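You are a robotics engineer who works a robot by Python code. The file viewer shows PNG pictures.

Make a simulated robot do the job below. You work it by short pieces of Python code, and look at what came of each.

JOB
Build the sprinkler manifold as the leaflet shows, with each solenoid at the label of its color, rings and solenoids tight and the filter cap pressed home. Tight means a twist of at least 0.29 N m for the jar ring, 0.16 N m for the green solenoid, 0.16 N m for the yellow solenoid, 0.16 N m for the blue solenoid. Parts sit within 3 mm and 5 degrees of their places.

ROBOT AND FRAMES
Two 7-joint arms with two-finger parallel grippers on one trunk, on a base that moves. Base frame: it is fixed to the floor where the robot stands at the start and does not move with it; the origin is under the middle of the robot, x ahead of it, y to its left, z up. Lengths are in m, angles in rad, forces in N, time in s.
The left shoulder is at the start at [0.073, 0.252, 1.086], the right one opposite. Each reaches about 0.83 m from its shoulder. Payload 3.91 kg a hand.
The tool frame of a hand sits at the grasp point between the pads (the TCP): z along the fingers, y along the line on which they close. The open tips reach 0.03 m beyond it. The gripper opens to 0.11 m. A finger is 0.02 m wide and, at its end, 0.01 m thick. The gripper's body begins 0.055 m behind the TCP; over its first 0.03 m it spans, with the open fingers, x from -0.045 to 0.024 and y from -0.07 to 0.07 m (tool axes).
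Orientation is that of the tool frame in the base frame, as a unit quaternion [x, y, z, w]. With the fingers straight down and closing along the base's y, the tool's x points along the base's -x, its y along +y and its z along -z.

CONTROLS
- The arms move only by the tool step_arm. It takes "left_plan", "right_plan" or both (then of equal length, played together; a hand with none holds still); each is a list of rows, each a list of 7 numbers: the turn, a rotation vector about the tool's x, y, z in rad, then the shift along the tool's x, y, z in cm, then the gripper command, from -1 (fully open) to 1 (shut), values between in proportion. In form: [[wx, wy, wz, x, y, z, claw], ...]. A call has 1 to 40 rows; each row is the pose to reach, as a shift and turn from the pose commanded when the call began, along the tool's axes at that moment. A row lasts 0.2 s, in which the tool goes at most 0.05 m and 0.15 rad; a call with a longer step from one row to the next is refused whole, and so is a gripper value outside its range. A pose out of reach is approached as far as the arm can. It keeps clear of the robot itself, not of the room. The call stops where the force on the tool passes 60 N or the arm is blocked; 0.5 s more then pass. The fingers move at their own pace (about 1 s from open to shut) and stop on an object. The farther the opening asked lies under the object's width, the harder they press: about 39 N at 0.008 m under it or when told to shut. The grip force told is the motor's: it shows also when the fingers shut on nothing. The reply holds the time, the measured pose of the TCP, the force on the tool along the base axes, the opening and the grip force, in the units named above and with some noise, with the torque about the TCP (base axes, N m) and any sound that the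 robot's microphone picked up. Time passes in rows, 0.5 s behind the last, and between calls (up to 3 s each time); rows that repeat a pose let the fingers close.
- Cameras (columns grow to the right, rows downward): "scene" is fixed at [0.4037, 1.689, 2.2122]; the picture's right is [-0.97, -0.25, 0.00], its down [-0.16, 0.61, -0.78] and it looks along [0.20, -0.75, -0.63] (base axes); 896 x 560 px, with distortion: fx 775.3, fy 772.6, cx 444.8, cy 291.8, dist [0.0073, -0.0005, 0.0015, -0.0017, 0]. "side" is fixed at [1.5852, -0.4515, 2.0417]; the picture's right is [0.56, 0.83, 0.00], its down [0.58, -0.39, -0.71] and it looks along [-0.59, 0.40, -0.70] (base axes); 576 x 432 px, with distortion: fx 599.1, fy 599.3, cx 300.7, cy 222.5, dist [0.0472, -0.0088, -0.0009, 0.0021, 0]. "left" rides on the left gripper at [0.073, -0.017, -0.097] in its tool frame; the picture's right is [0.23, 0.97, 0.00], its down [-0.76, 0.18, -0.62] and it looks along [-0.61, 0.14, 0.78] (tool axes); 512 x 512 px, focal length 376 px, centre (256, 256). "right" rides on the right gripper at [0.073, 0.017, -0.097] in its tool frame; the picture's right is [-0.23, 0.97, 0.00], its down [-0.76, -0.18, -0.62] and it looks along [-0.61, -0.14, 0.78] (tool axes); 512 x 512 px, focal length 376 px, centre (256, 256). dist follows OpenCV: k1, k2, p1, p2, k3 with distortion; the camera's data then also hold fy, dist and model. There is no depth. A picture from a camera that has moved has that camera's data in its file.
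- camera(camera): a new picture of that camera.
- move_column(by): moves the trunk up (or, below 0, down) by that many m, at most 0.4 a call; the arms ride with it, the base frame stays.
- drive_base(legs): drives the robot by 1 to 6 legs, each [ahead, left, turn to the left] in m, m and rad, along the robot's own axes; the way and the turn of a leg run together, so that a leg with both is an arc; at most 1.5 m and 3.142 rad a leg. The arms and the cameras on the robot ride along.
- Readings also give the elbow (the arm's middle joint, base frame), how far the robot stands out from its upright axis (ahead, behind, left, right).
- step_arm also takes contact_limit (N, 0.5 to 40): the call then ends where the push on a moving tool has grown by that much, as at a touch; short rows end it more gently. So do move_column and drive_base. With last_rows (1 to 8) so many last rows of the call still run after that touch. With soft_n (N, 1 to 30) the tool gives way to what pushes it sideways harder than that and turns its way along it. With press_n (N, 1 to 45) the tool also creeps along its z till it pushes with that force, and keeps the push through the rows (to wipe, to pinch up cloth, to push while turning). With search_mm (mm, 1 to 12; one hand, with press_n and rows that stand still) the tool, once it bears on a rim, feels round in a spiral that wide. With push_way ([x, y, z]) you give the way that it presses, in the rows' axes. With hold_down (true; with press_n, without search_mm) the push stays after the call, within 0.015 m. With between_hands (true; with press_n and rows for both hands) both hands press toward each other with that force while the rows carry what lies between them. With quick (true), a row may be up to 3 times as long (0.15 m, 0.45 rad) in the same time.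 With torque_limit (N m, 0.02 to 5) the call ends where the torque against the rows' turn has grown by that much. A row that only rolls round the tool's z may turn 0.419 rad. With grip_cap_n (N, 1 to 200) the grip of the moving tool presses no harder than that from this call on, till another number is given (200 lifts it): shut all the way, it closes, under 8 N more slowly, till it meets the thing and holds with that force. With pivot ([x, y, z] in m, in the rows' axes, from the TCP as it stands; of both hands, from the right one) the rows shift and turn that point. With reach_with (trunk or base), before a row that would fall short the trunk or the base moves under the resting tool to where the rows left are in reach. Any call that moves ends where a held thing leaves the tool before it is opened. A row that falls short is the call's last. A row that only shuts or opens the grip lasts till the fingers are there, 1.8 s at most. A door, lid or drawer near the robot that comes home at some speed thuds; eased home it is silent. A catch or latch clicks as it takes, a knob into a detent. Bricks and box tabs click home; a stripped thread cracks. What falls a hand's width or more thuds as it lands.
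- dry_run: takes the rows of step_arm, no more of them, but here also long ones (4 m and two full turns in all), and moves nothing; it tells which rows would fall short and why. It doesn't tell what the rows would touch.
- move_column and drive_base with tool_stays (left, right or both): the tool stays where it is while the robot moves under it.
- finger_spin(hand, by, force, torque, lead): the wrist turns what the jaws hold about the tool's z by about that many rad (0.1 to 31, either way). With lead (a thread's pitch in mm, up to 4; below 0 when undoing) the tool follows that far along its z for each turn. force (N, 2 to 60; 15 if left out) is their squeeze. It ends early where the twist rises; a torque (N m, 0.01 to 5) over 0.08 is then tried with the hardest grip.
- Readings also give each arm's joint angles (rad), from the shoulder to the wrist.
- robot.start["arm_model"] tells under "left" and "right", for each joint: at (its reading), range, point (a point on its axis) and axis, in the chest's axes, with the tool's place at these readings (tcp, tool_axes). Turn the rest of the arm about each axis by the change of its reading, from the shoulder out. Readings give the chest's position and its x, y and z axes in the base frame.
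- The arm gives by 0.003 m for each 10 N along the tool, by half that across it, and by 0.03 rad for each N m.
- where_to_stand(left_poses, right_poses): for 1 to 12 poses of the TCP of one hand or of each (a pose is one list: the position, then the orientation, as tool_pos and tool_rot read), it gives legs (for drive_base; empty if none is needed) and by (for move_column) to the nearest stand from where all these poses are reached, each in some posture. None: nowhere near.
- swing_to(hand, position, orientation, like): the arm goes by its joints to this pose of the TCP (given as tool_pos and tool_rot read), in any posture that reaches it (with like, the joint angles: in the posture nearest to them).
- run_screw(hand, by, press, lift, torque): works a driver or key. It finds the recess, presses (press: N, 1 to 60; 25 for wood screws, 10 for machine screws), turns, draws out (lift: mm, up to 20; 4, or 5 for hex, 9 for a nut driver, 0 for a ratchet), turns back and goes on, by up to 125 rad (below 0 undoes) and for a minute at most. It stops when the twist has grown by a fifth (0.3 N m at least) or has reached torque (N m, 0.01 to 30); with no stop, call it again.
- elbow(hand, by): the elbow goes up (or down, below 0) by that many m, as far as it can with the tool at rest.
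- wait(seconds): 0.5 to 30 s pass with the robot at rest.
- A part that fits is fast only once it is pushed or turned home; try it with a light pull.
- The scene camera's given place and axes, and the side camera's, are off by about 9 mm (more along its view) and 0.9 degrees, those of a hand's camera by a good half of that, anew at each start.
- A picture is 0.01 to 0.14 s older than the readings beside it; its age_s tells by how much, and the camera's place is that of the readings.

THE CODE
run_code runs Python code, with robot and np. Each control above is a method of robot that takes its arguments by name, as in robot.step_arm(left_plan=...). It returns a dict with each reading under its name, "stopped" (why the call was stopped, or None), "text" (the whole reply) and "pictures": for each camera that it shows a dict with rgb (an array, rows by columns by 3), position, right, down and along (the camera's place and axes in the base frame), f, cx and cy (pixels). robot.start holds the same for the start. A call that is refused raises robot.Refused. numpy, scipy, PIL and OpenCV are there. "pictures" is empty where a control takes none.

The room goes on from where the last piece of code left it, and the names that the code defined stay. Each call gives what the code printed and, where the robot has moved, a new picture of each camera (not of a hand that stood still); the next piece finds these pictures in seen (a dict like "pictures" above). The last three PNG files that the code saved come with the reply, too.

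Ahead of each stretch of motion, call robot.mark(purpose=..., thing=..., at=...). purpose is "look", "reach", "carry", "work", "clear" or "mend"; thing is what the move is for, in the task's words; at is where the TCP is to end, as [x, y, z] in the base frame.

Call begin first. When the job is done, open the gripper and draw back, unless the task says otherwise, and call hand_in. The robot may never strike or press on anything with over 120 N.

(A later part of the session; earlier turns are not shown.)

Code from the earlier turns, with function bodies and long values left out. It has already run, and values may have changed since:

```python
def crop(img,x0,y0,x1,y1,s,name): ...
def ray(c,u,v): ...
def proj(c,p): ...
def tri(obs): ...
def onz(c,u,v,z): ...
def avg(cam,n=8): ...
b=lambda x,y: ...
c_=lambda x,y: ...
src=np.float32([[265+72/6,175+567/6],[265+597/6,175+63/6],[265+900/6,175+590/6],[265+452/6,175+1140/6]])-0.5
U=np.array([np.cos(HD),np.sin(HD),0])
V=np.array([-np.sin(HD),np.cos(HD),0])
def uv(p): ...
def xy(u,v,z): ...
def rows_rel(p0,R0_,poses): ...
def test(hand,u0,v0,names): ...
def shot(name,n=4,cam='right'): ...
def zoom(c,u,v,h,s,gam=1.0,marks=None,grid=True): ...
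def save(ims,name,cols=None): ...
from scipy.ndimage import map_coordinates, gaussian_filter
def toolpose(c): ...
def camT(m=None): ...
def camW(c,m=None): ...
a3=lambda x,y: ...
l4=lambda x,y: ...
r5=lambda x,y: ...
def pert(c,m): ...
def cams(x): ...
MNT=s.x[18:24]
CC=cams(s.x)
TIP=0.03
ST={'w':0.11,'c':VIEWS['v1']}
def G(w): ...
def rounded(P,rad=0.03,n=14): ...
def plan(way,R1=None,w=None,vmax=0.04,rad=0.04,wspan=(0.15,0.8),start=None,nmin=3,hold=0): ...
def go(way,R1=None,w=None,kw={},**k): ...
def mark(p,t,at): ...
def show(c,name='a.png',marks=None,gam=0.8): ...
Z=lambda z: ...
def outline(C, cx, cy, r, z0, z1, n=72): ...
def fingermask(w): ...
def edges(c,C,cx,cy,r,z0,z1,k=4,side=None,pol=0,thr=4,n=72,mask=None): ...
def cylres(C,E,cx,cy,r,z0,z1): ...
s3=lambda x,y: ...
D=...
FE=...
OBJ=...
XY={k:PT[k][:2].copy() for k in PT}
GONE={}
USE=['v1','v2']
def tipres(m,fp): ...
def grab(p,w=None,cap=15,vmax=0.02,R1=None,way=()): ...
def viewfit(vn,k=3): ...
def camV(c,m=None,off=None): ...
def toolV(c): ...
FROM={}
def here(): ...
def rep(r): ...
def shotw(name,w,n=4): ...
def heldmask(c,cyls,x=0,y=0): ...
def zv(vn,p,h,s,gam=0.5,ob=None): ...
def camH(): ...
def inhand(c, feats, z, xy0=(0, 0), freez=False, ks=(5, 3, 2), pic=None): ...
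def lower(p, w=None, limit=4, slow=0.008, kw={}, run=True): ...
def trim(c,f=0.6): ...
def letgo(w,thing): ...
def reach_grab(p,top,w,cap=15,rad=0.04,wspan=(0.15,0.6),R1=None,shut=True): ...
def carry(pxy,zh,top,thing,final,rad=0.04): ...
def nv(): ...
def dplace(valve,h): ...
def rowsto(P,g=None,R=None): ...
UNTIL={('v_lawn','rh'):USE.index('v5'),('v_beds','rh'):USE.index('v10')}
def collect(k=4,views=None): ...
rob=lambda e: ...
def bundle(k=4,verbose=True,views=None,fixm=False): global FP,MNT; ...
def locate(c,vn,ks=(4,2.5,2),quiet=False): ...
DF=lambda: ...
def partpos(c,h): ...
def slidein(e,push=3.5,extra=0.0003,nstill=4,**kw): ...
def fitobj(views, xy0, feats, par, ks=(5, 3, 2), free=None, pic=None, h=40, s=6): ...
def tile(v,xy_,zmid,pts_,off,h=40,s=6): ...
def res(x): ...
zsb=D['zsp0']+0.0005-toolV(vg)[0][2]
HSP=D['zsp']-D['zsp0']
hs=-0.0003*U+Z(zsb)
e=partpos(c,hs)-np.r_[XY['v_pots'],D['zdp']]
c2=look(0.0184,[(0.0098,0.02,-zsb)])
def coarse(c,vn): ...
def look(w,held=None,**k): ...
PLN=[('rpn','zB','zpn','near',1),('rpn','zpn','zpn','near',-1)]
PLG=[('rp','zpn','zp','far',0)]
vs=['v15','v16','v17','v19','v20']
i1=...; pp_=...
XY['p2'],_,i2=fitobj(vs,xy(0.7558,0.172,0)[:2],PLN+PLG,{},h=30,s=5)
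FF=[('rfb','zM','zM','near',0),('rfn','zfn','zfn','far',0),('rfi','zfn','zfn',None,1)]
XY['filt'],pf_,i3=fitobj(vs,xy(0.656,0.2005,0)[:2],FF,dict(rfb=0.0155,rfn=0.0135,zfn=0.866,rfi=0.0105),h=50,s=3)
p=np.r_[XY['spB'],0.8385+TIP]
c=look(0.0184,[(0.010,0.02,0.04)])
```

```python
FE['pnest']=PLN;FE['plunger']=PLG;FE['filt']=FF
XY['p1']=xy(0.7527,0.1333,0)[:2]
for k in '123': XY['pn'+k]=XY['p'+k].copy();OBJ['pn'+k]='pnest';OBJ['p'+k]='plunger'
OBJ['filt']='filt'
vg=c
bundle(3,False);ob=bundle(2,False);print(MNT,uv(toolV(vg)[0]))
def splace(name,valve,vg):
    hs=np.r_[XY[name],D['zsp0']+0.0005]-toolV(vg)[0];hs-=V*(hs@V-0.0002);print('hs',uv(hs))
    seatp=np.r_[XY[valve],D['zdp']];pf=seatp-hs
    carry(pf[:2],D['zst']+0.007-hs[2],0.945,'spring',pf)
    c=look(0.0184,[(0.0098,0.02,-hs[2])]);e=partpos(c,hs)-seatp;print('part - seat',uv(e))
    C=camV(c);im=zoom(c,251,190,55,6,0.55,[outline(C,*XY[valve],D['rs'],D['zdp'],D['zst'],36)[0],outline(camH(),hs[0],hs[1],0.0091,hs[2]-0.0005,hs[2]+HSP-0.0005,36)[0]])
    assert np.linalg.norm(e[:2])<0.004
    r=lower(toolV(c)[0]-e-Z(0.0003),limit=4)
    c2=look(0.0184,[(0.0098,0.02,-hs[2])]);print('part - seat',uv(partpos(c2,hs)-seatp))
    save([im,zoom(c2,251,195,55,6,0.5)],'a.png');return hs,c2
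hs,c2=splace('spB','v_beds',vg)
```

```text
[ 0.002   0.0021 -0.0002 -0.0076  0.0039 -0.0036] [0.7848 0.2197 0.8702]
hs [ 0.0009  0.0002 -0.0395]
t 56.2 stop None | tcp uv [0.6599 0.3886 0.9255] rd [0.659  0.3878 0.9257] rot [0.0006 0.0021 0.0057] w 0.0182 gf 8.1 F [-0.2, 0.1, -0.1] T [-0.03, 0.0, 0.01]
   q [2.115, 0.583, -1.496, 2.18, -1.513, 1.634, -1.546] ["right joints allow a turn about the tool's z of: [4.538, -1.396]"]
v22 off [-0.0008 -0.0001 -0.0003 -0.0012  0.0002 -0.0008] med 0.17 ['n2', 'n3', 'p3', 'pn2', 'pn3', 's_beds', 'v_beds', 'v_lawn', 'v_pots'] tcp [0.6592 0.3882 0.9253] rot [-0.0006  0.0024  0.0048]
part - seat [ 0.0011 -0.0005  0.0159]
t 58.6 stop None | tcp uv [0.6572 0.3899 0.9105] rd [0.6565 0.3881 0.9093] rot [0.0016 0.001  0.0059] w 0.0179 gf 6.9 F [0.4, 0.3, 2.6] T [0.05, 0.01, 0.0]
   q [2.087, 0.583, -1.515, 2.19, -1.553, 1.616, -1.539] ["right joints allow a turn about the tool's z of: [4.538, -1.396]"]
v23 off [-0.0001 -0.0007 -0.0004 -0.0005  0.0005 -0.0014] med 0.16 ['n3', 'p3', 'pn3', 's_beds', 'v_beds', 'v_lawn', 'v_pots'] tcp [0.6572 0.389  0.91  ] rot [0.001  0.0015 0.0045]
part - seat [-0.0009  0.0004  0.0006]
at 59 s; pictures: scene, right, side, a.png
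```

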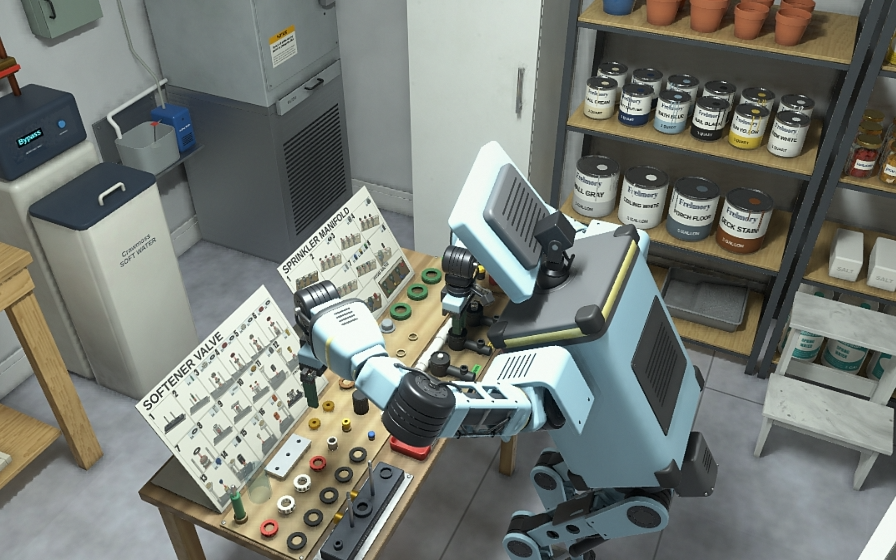

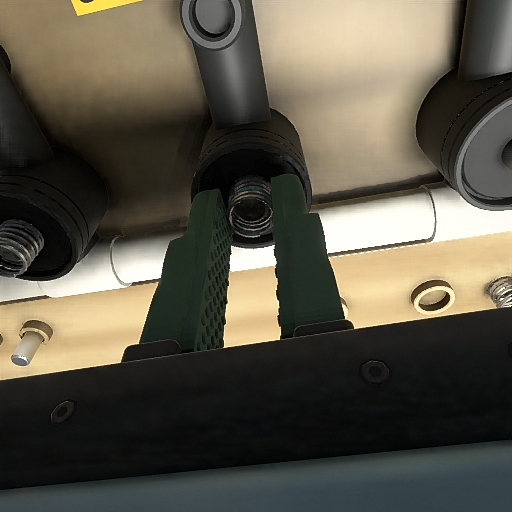

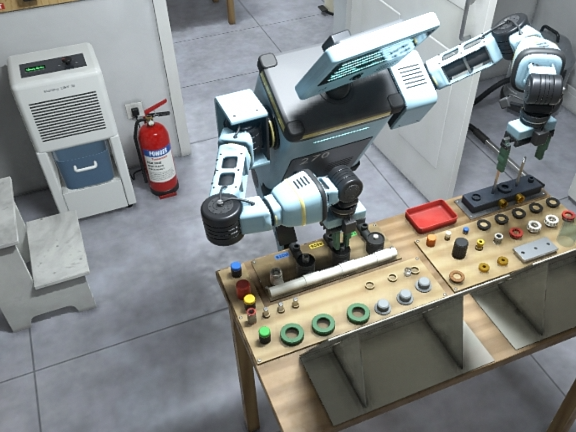

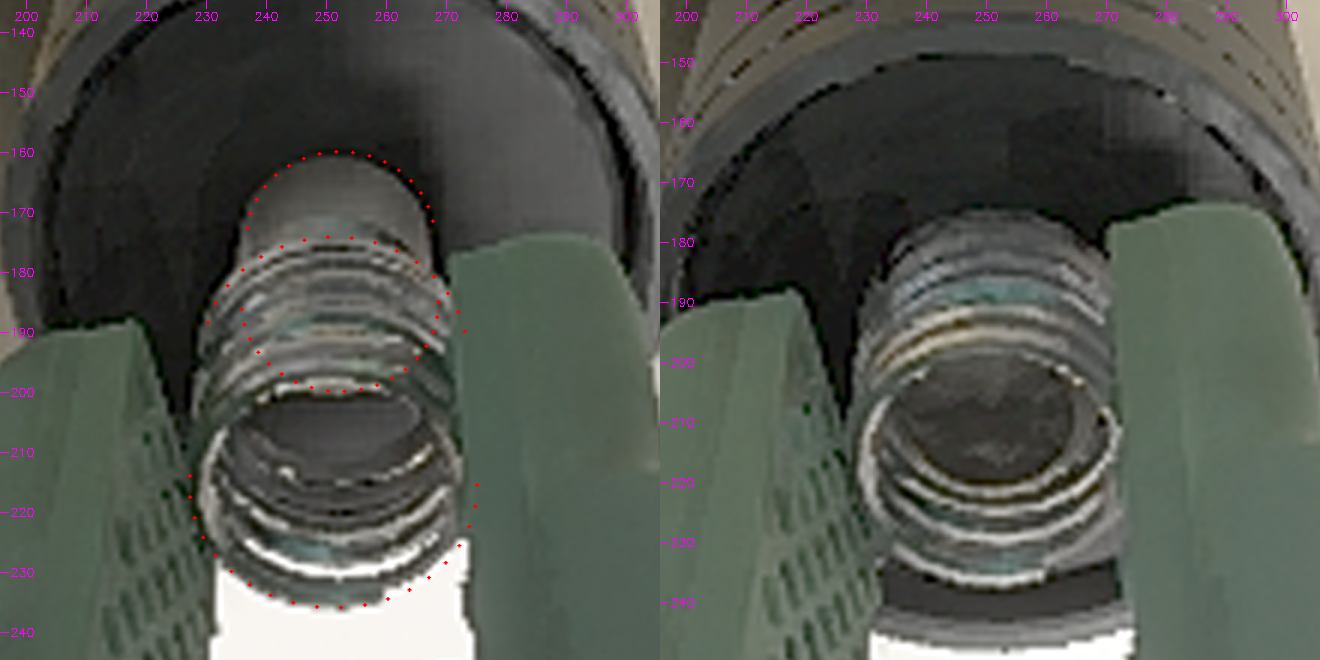

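```python
letgo(0.025,'spring')
p=np.r_[XY['spA'],0.8398+TIP]
mark('reach','spring',p)
r=reach_grab(p,0.94,0.030,cap=10)
c=look(0.0184,[(0.010,0.02,0.04)]);vg=c
save([zoom(c,251,195,90,5,0.6,[outline(camV(c),*XY['spA'],D['rsp'],D['zsp0'],D['zsp'],36)[0]])],'b.png')
```

```text
t 59.2 stop None | tcp uv [0.6577 0.3901 0.9078] rd [0.6571 0.3889 0.9086] rot [0.0019 0.0026 0.0049] w 0.0252 gf 0.0 F [-0.6, -0.9, 0.0] T [0.02, 0.01, 0.0]
   q [2.086, 0.585, -1.517, 2.19, -1.555, 1.614, -1.539] ["right joints allow a turn about the tool's z of: [4.538, -1.396]"]
t 63.3 stop None | tcp uv [0.7793 0.527  0.8697] rd [0.7773 0.5259 0.8694] rot [0.0007 0.0009 0.0054] w 0.0181 gf 11.1 F [0.6, -0.3, 0.7] T [0.03, 0.02, -0.01]
   q [2.042, 0.108, -1.578, 1.436, -1.628, 1.55, -1.815] ["right joints allow a turn about the tool's z of: [4.887, -1.047]"]
v24 off [-0.0018 -0.0011  0.0003  0.0005  0.0013  0.0001] med 0.27 ['b1', 'b3', 'brass', 'n2', 'n3', 'ring3', 'screw3'] tcp [0.7776 0.5256 0.8699] rot [0.0012 0.0022 0.0055]
at 63 s; pictures: scene, right, side, b.png
```

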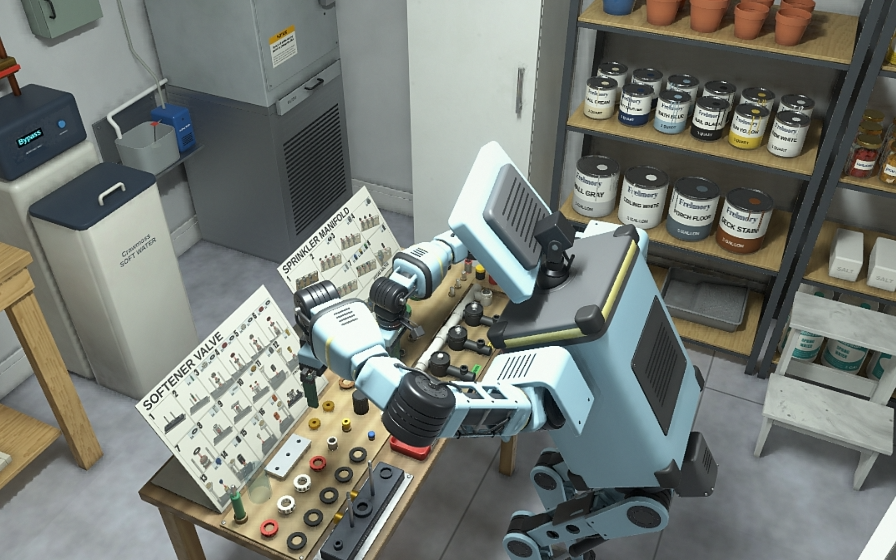

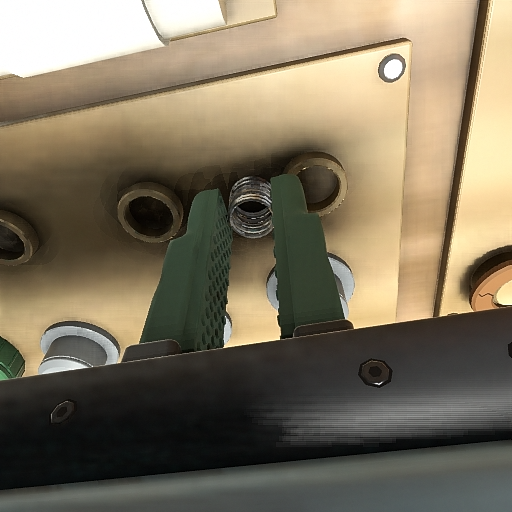

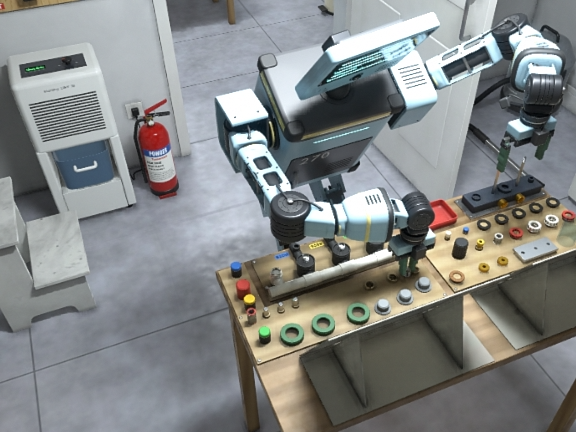

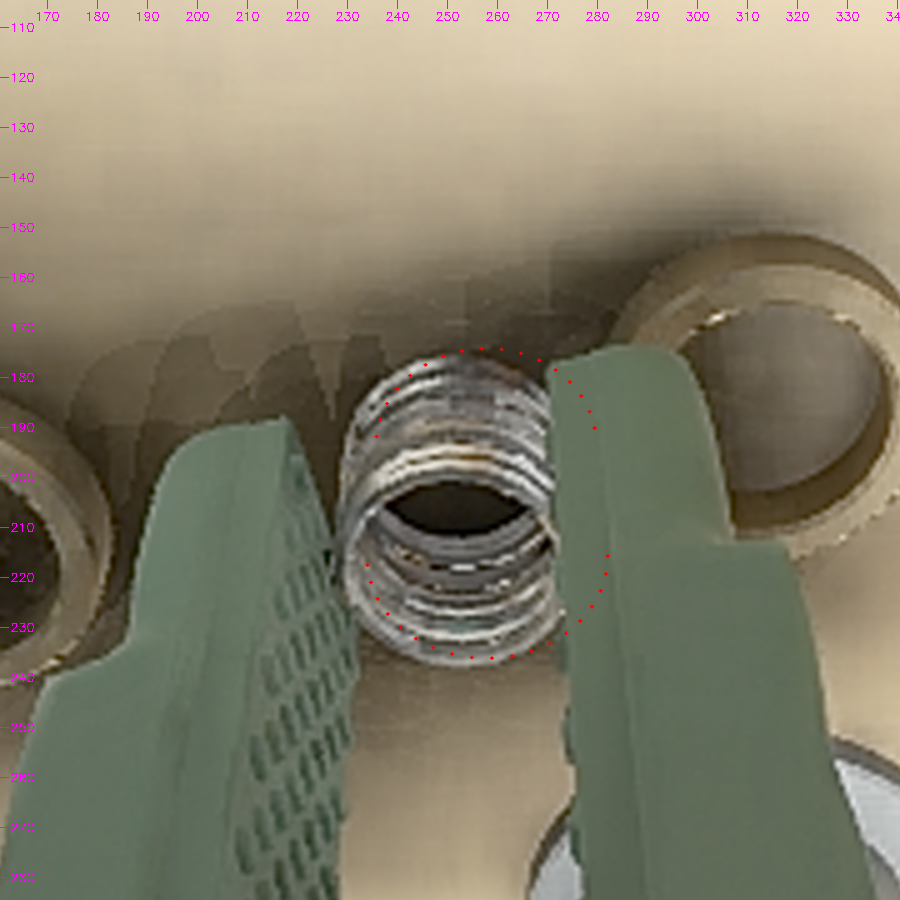

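```python
XY['spA']=XY['spA']+0.0003*U[:2]
hs,c2=splace('spA','v_lawn',vg)
```

```text
hs [ 0.0016  0.0002 -0.0392]
t 65.3 stop None | tcp uv [0.6597 0.4937 0.9269] rd [0.6586 0.4935 0.9278] rot [ 0.0003 -0.0007  0.0037] w 0.0181 gf 10.9 F [-0.6, 0.1, -0.5] T [0.01, 0.0, -0.03]
   q [2.152, 0.251, -1.51, 1.96, -1.504, 1.62, -1.433] ["right joints allow a turn about the tool's z of: [4.363, -1.571]"]
v25 off [-0.0005 -0.0002  0.0004  0.0001  0.0005  0.0008] med 0.18 ['brass', 'n3', 's_lawn', 'screw3', 'screw6', 'v_beds', 'v_lawn'] tcp [0.6592 0.4935 0.9273] rot [ 0.0004 -0.0002  0.0045]
part - seat [0.0002 0.0005 0.0181]
t 68.0 stop stopped in row 11 (right hand): the force on the tool changed by as much as was asked; the commanded pose now lies on the row's line, as far along as the tool got | tcp uv [0.6591 0.4942 0.9102] rd [0.6595 0.4931 0.9089] rot [0.0011 0.0013 0.0041] w 0.0181 gf 10.7 F [-0.1, 0.2, 0.9] T [0.04, -0.02, 0.01]
   q [2.124, 0.251, -1.536, 1.963, -1.543, 1.6, -1.433] ["right joints allow a turn about the tool's z of: [4.363, -1.571]", "stopped in row 11 (right hand): the force on the tool changed by as much as was asked; the commanded pose now lies on the row's line, as far along as the tool got"]
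v26 off [ 0.0001 -0.0007 -0.0003 -0.0002 -0.0001  0.0007] med 0.15 ['brass', 'n3', 's_lawn', 'screw3', 'screw6', 'v_beds', 'v_lawn'] tcp [0.6594 0.4935 0.9099] rot [0.0009 0.0012 0.0048]
part - seat [0.0003 0.0005 0.0008]
at 68 s; pictures: scene, right, side, a.png
```

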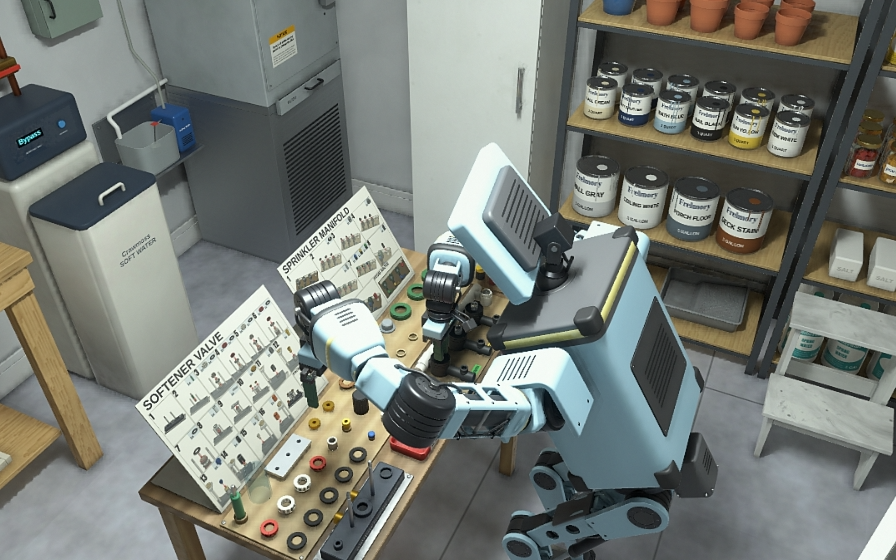

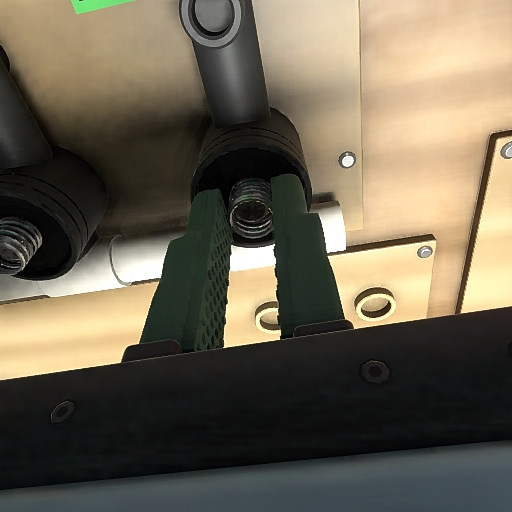

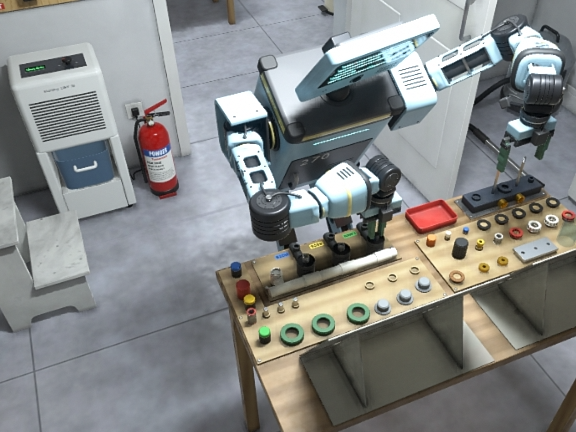

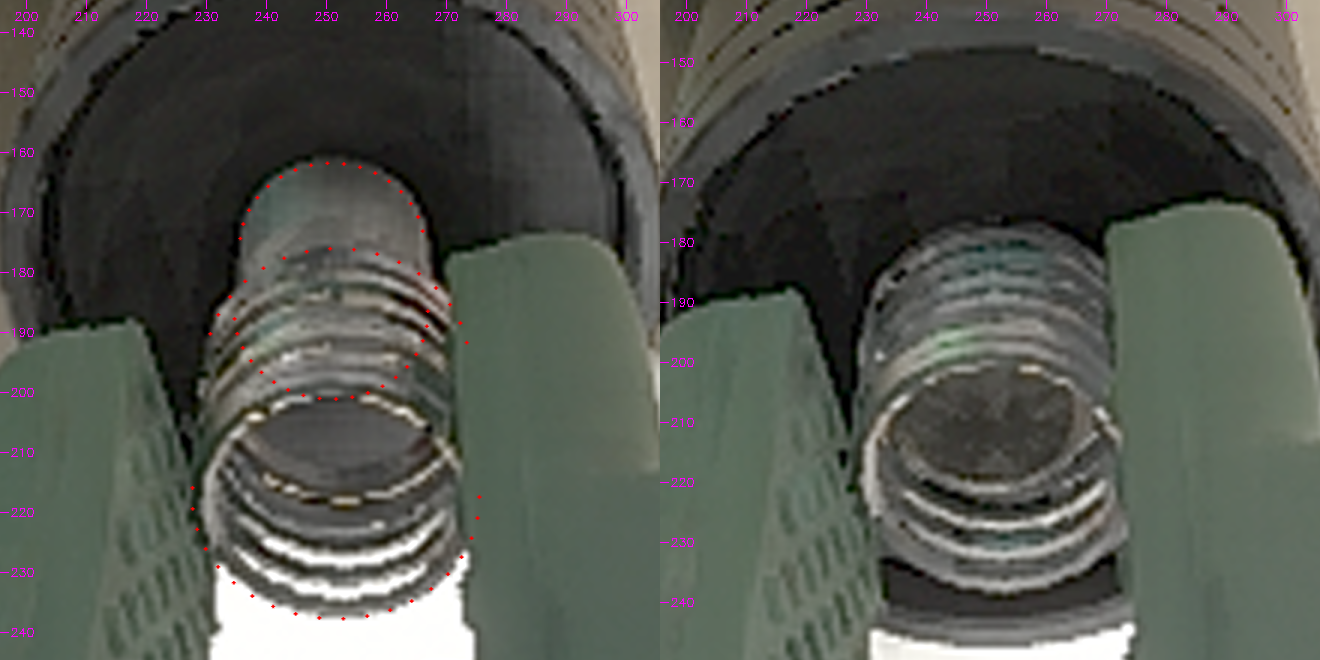

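```python
Cs=CC['SC']
bl=onz(Cs,*src[3],0.828);br=onz(Cs,*src[2],0.828);print(uv(bl),uv(br))
dv=(bl-br)/np.linalg.norm(bl-br)
for q,b0 in((src[0],bl),(src[1],br)):
    o,d=ray(Cs,*q);t=((b0-o)@dv)/(d@dv);print('top',uv(o+t*d))
p0,_=here()
for n_ in('b3','b2','b1','ring3','ring2','ring1'):
    p=np.r_[XY[n_],0.866];rows,_=plan([np.r_[p0[:2],0.94],np.r_[p[:2],0.94],p]);print(n_,uv(p),robot.dry_run(right_plan=rows)['text'])
BF=[('rf','zB','zft','near',1),('rf','zft','zft',None,0),('rbd','zft','zft','near',1),('rb','zb','zb','far',0)]
_,pb_,ims=fitobj(['v2','v3','v24','v1'],XY['b3'],BF,dict(zft=0.834,rbd=0.015),h=50,s=4)
_,pb2,ims2=fitobj(['v2','v6','v14','v24','v1'],XY['b1'],BF,dict(zft=0.834,rbd=0.015),h=50,s=4)
save(ims[:2]+ims2[2:4],'a.png',4)
```

```text
[0.8979 0.5845 0.828 ] [0.8933 0.1677 0.828 ]
top [1.0476 0.5829 1.0845]
top [1.0423 0.1661 1.0865]
b3 [0.8327 0.5433 0.866 ] every row is in reach
b2 [0.849  0.4779 0.866 ] every row is in reach
b1 [0.8537 0.4103 0.866 ] every row is in reach
ring3 [0.8483 0.343  0.866 ] every row is in reach
ring2 [0.843  0.2489 0.866 ] every row is in reach
ring1 [0.8385 0.1671 0.866 ] every row is in reach
[0.8326 0.5432] {'zft': 0.8352, 'rbd': 0.0146} med 0.21 n 231
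[0.8536 0.4102] {'zft': 0.8354, 'rbd': 0.0143} med 0.25 n 313
at 68 s; pictures: scene, side, a.png
```

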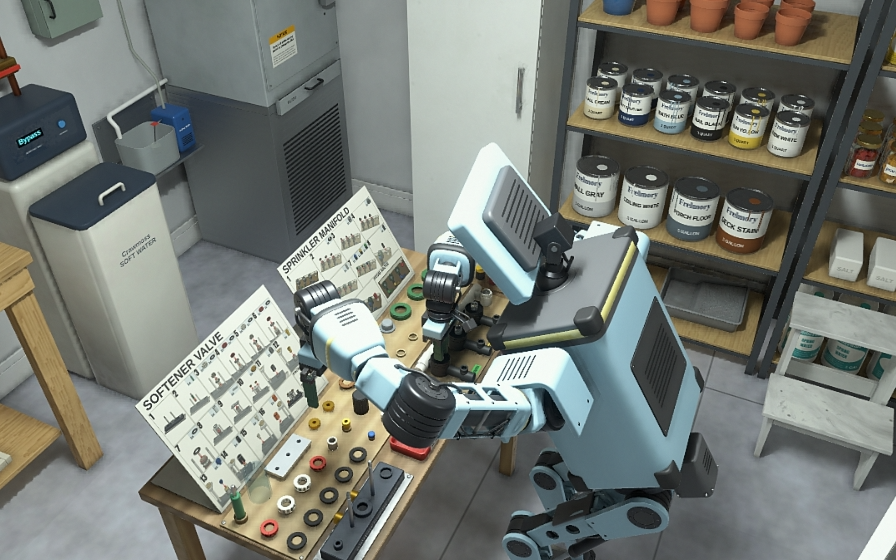

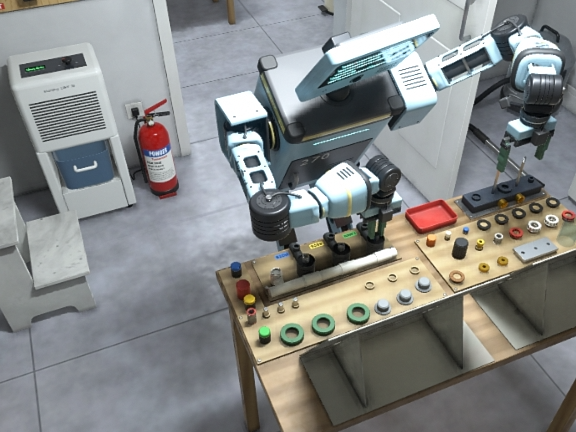

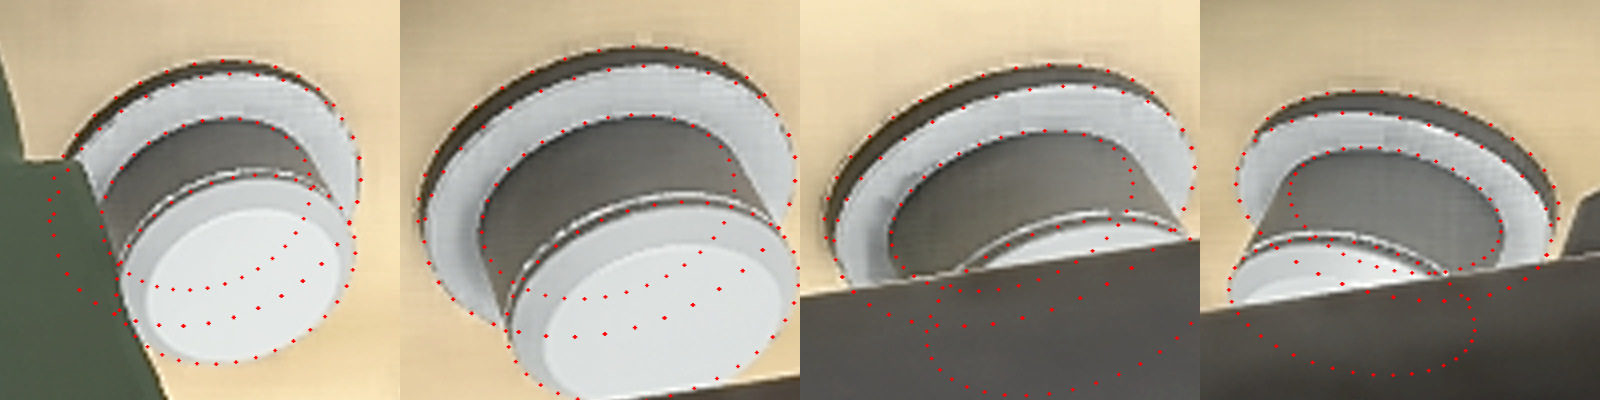

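```python
D.update(zft=0.8353,rbd=0.0145)
def letgo(w,thing,held=None):
    p,_=here();mark('clear',thing,p)
    r=robot.step_arm(right_plan=[[0,0,0,0,0,0,G(w)]]);ST['w']=w;rep(r);return look(w,held)
BH=lambda:[(D['rf'],0,0,'near',1),(D['rf'],D['zft']-D['zB'],D['zft']-D['zB'],'near',-1),(D['rbd'],D['zft']-D['zB'],D['zft']-D['zB'],'near',1),(D['rb'],D['zb']-D['zB'],D['zb']-D['zB'],'far',0)]
def bpick(name):
    p=np.r_[XY[name],0.8385+TIP];mark('reach','bonnet',p)
    r=reach_grab(p,0.94,0.044,cap=15,wspan=(0.25,0.7))
    GONE[name]=len(USE)
    c=look(0.0295,[(0.023,0.012,0.04)]);d=np.r_[XY[name],D['zB']]-toolV(c)[0];print('expected',uv(d))
    h=inhand(c,BH(),d[2],xy0=(d-V*(d@V))[:2],ks=(3,2.5,2),pic='b.png');return h
letgo(0.025,'spring')
h=bpick('b3')
```

```text
t 68.7 stop None | tcp uv [0.659  0.4941 0.9102] rd [0.6595 0.4932 0.9088] rot [0.0011 0.0013 0.0042] w 0.0252 gf 0.1 F [0.3, 0.9, 0.1] T [0.02, 0.0, 0.0]
   q [2.124, 0.251, -1.536, 1.963, -1.543, 1.6, -1.433] ["right joints allow a turn about the tool's z of: [4.363, -1.571]"]
v27 off [ 0.0002 -0.0007 -0.0003 -0.0002 -0.0001  0.0006] med 0.15 ['brass', 'n3', 's_lawn', 'screw3', 'screw6', 'v_beds', 'v_lawn'] tcp [0.6593 0.4935 0.9099] rot [0.0008 0.0012 0.0048]
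t 72.4 stop None | tcp uv [0.8331 0.545  0.8671] rd [0.8317 0.5452 0.8659] rot [0.0021 0.0022 0.0064] w 0.0302 gf 14.7 F [-0.2, -0.3, 0.8] T [-0.01, 0.0, -0.01]
   q [2.054, -0.024, -1.571, 1.101, -1.616, 1.545, -2.021] ["right joints allow a turn about the tool's z of: [5.061, -0.873]"]
v28 off [-0.001  -0.0009  0.001  -0.0002  0.0007  0.0009] med 0.34 ['b1', 'b2', 'brass', 'n3'] tcp [0.8323 0.544  0.8681] rot [0.0019 0.0029 0.0073]
expected [ 0.0004 -0.0007 -0.0365]
in hand uvz [ 0.0002  0.0002 -0.0365] n [28, 29, 20, 23] med 0.27
at 72 s; pictures: scene, right, side, b.png
```

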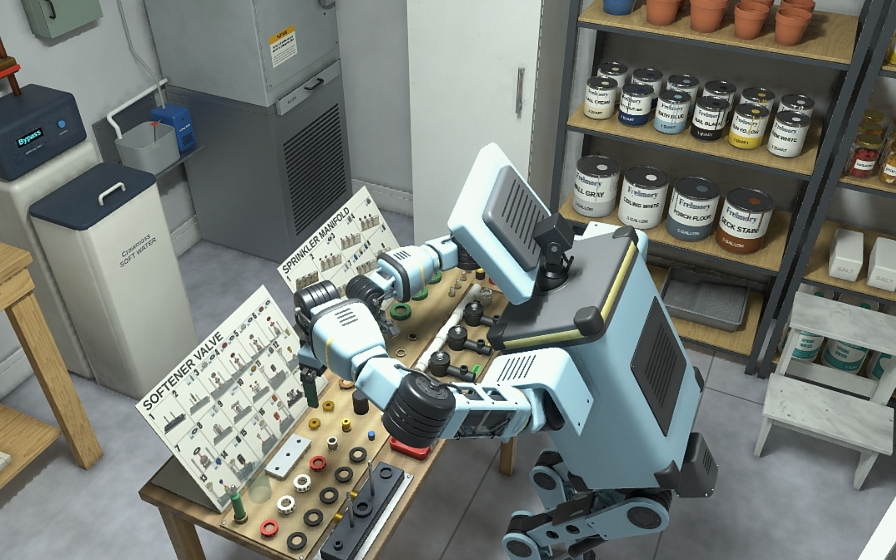

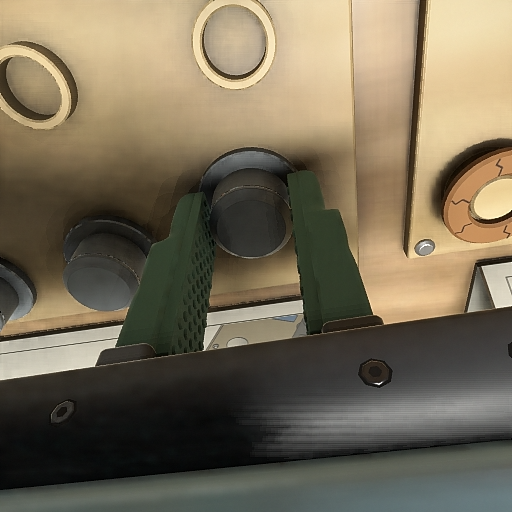

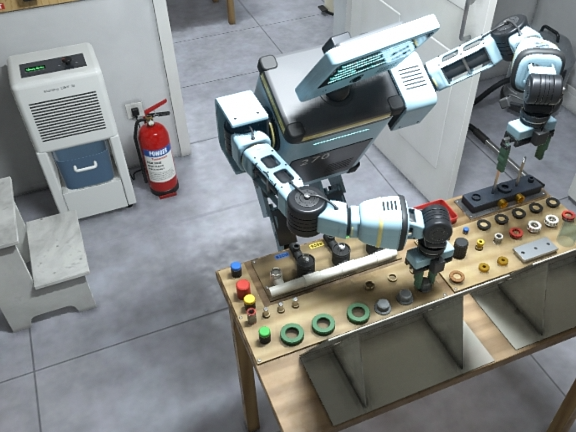

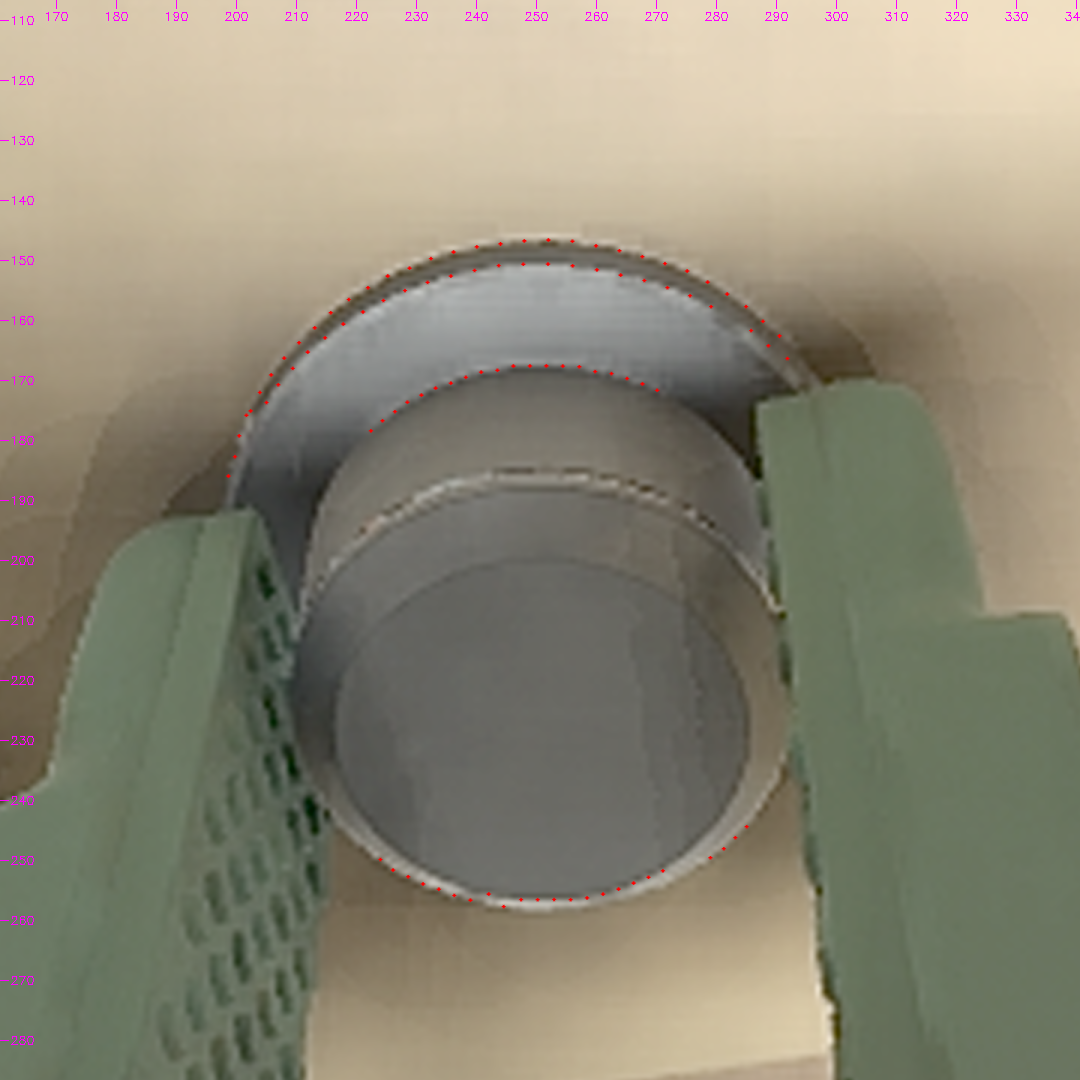

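```python
def bplace(valve,h):
    seatp=np.r_[XY[valve],D['zdp']];pf=seatp-h
    carry(pf[:2],0.892-h[2],0.945,'bonnet',pf)
    HM=[(0.0225,-h[2]-0.005,-h[2]),(0.016,0.012,-h[2])]
    c=look(0.030,HM);h2=inhand(c,BH(),h[2],xy0=h[:2],ks=(2.5,2));assert np.linalg.norm(h2-h)<0.001
    e=partpos(c,h2)-seatp;print('part - seat',uv(e));assert np.linalg.norm(e[:2])<0.004
    r=lower(toolV(c)[0]-e-Z(0.0003),limit=4)
    HM[0]=(0.0215,-h[2]-0.005,-h[2])
    c2=look(0.030,HM);e=partpos(c2,h2)-seatp;print('part - seat',uv(e))
    save([zoom(c,251,195,75,5,0.55),zoom(c2,251,195,75,5,0.55)],'a.png');return h2,e,HM,seatp
h,e,HM,seatp=bplace('v_lawn',h)
```

```text
t 74.8 stop None | tcp uv [0.661  0.4918 0.9308] rd [0.6605 0.491  0.9287] rot [0.0044 0.0022 0.0044] w 0.0302 gf 14.6 F [1.1, -0.6, -1.5] T [0.02, -0.02, 0.02]
   q [2.161, 0.258, -1.494, 1.962, -1.492, 1.63, -1.438] ["right joints allow a turn about the tool's z of: [4.887, -1.571]"]
v29 off [-0.0002  0.     -0.0004  0.0001  0.0005  0.0007] med 0.17 ['brass', 'n3', 's_lawn', 'screw3', 'screw6', 'v_beds', 'v_lawn'] tcp [0.6607 0.4918 0.9304] rot [0.0045 0.0028 0.0051]
in hand uvz [ 0.0003  0.0003 -0.0365] n [2, 1, 0, 26] med 0.11
part - seat [ 0.0003 -0.0009  0.0239]
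t 77.5 stop stopped in row 11 (right hand): the force on the tool changed by as much as was asked; the commanded pose now lies on the row's line, as far along as the tool got | tcp uv [0.6605 0.493  0.9076] rd [0.6607 0.494  0.9073] rot [0.0046 0.0002 0.0052] w 0.0302 gf 14.5 F [-0.3, 0.5, 0.2] T [-0.01, -0.03, -0.04]
   q [2.126, 0.255, -1.527, 1.963, -1.543, 1.606, -1.438] ["right joints allow a turn about the tool's z of: [4.363, -1.571]", "stopped in row 11 (right hand): the force on the tool changed by as much as was asked; the commanded pose now lies on the row's line, as far along as the tool got"]
v30 off [ 0.0005 -0.0001  0.0003 -0.0005  0.0001  0.0006] med 0.15 ['brass', 'n3', 's_lawn', 'screw3', 'screw6', 'v_beds', 'v_lawn'] tcp [0.6611 0.493  0.9078] rot [0.0041 0.0004 0.0059]
part - seat [0.0007 0.0003 0.0014]
at 77 s; pictures: scene, right, side, a.png
```

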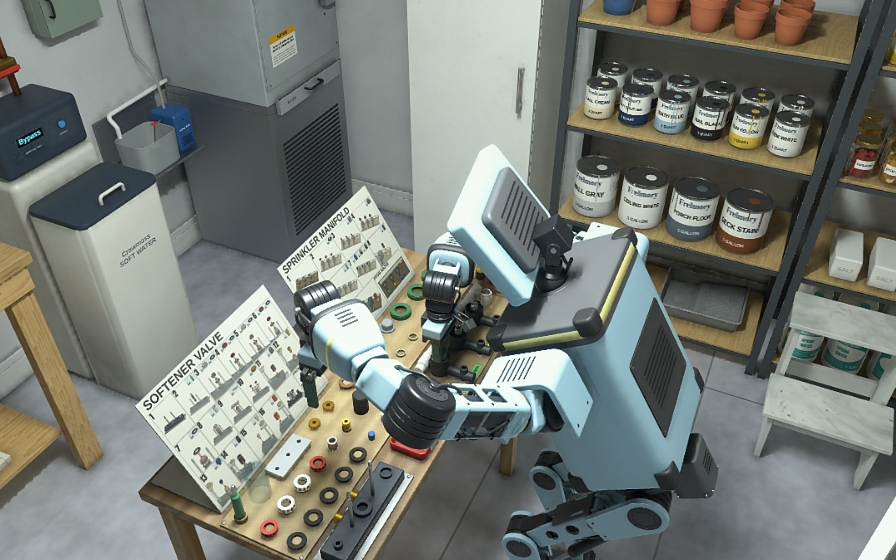

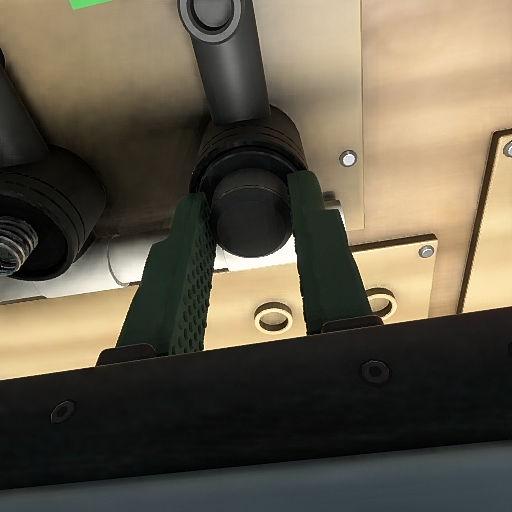

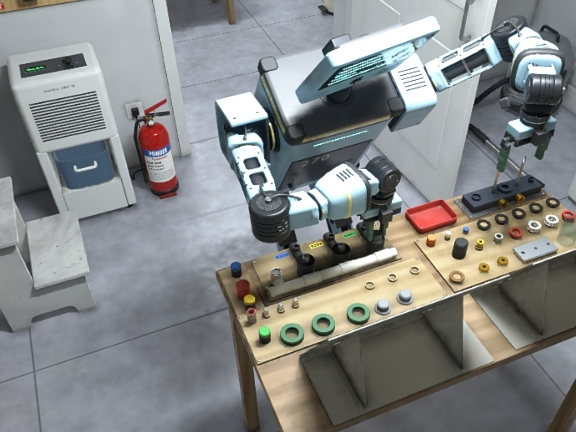

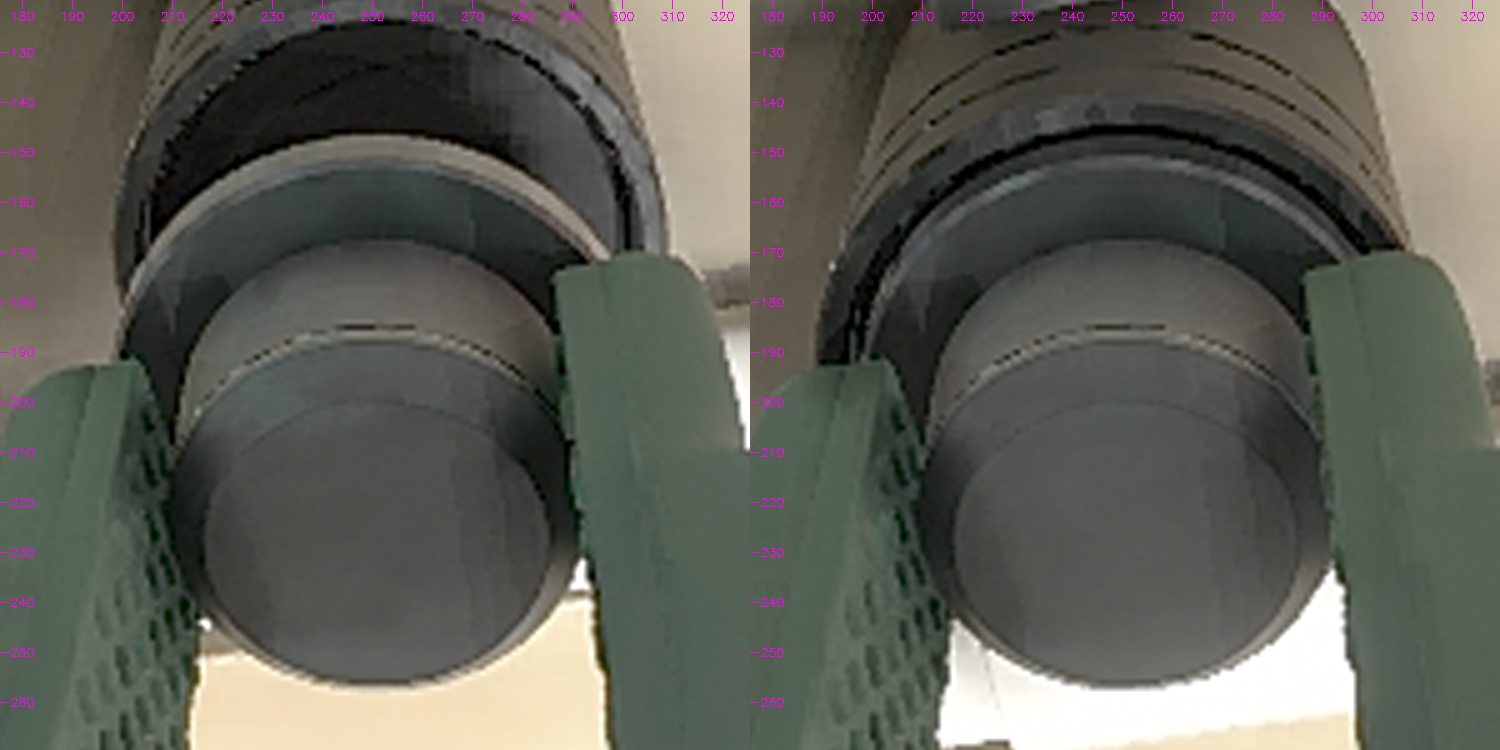

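```python
c=letgo(0.038,'bonnet',HM)
hb=inhand(c,BH(),h[2],xy0=h[:2],ks=(2.5,2));print(uv(partpos(c,hb)-seatp))
D['zdp']=0.8710
h=bpick('b2')
```

```text
t 78.0 stop None | tcp uv [0.6605 0.493  0.9075] rd [0.6607 0.494  0.9072] rot [0.0046 0.0003 0.0051] w 0.0381 gf 0.0 F [0.6, -0.1, -0.2] T [0.02, -0.01, -0.04]
   q [2.126, 0.255, -1.527, 1.963, -1.543, 1.606, -1.438] ["right joints allow a turn about the tool's z of: [4.363, -1.571]"]
v31 off [ 0.0005 -0.0001  0.0002 -0.0003 -0.      0.0005] med 0.15 ['brass', 'n3', 's_lawn', 'screw3', 'screw6', 'v_beds', 'v_lawn'] tcp [0.661  0.493  0.9078] rot [0.0043 0.0003 0.0056]
in hand uvz [ 0.0004  0.0002 -0.0365] n [0, 25, 4, 39] med 0.18
[0.0008 0.0002 0.0014]
t 82.1 stop None | tcp uv [0.8472 0.4796 0.8682] rd [0.8488 0.4791 0.8681] rot [-0.0008 -0.0026  0.007 ] w 0.0299 gf 15.2 F [-0.7, 0.4, 0.3] T [0.0, -0.01, -0.02]
   q [2.058, 0.15, -1.552, 1.232, -1.628, 1.56, -2.065] ["right joints allow a turn about the tool's z of: [5.061, -0.873]"]
v32 off [ 0.0002 -0.0009  0.0006  0.     -0.0001 -0.    ] med 0.16 ['b1', 'n2', 'n3', 'ring3', 'screw4'] tcp [0.8476 0.4788 0.8688] rot [-0.0008 -0.0027  0.007 ]
expected [ 0.0014 -0.0009 -0.0372]
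in hand uvz [ 0.0009  0.0003 -0.0373] n [29, 29, 20, 22] med 0.21
at 82 s; pictures: scene, right, side, b.png
```

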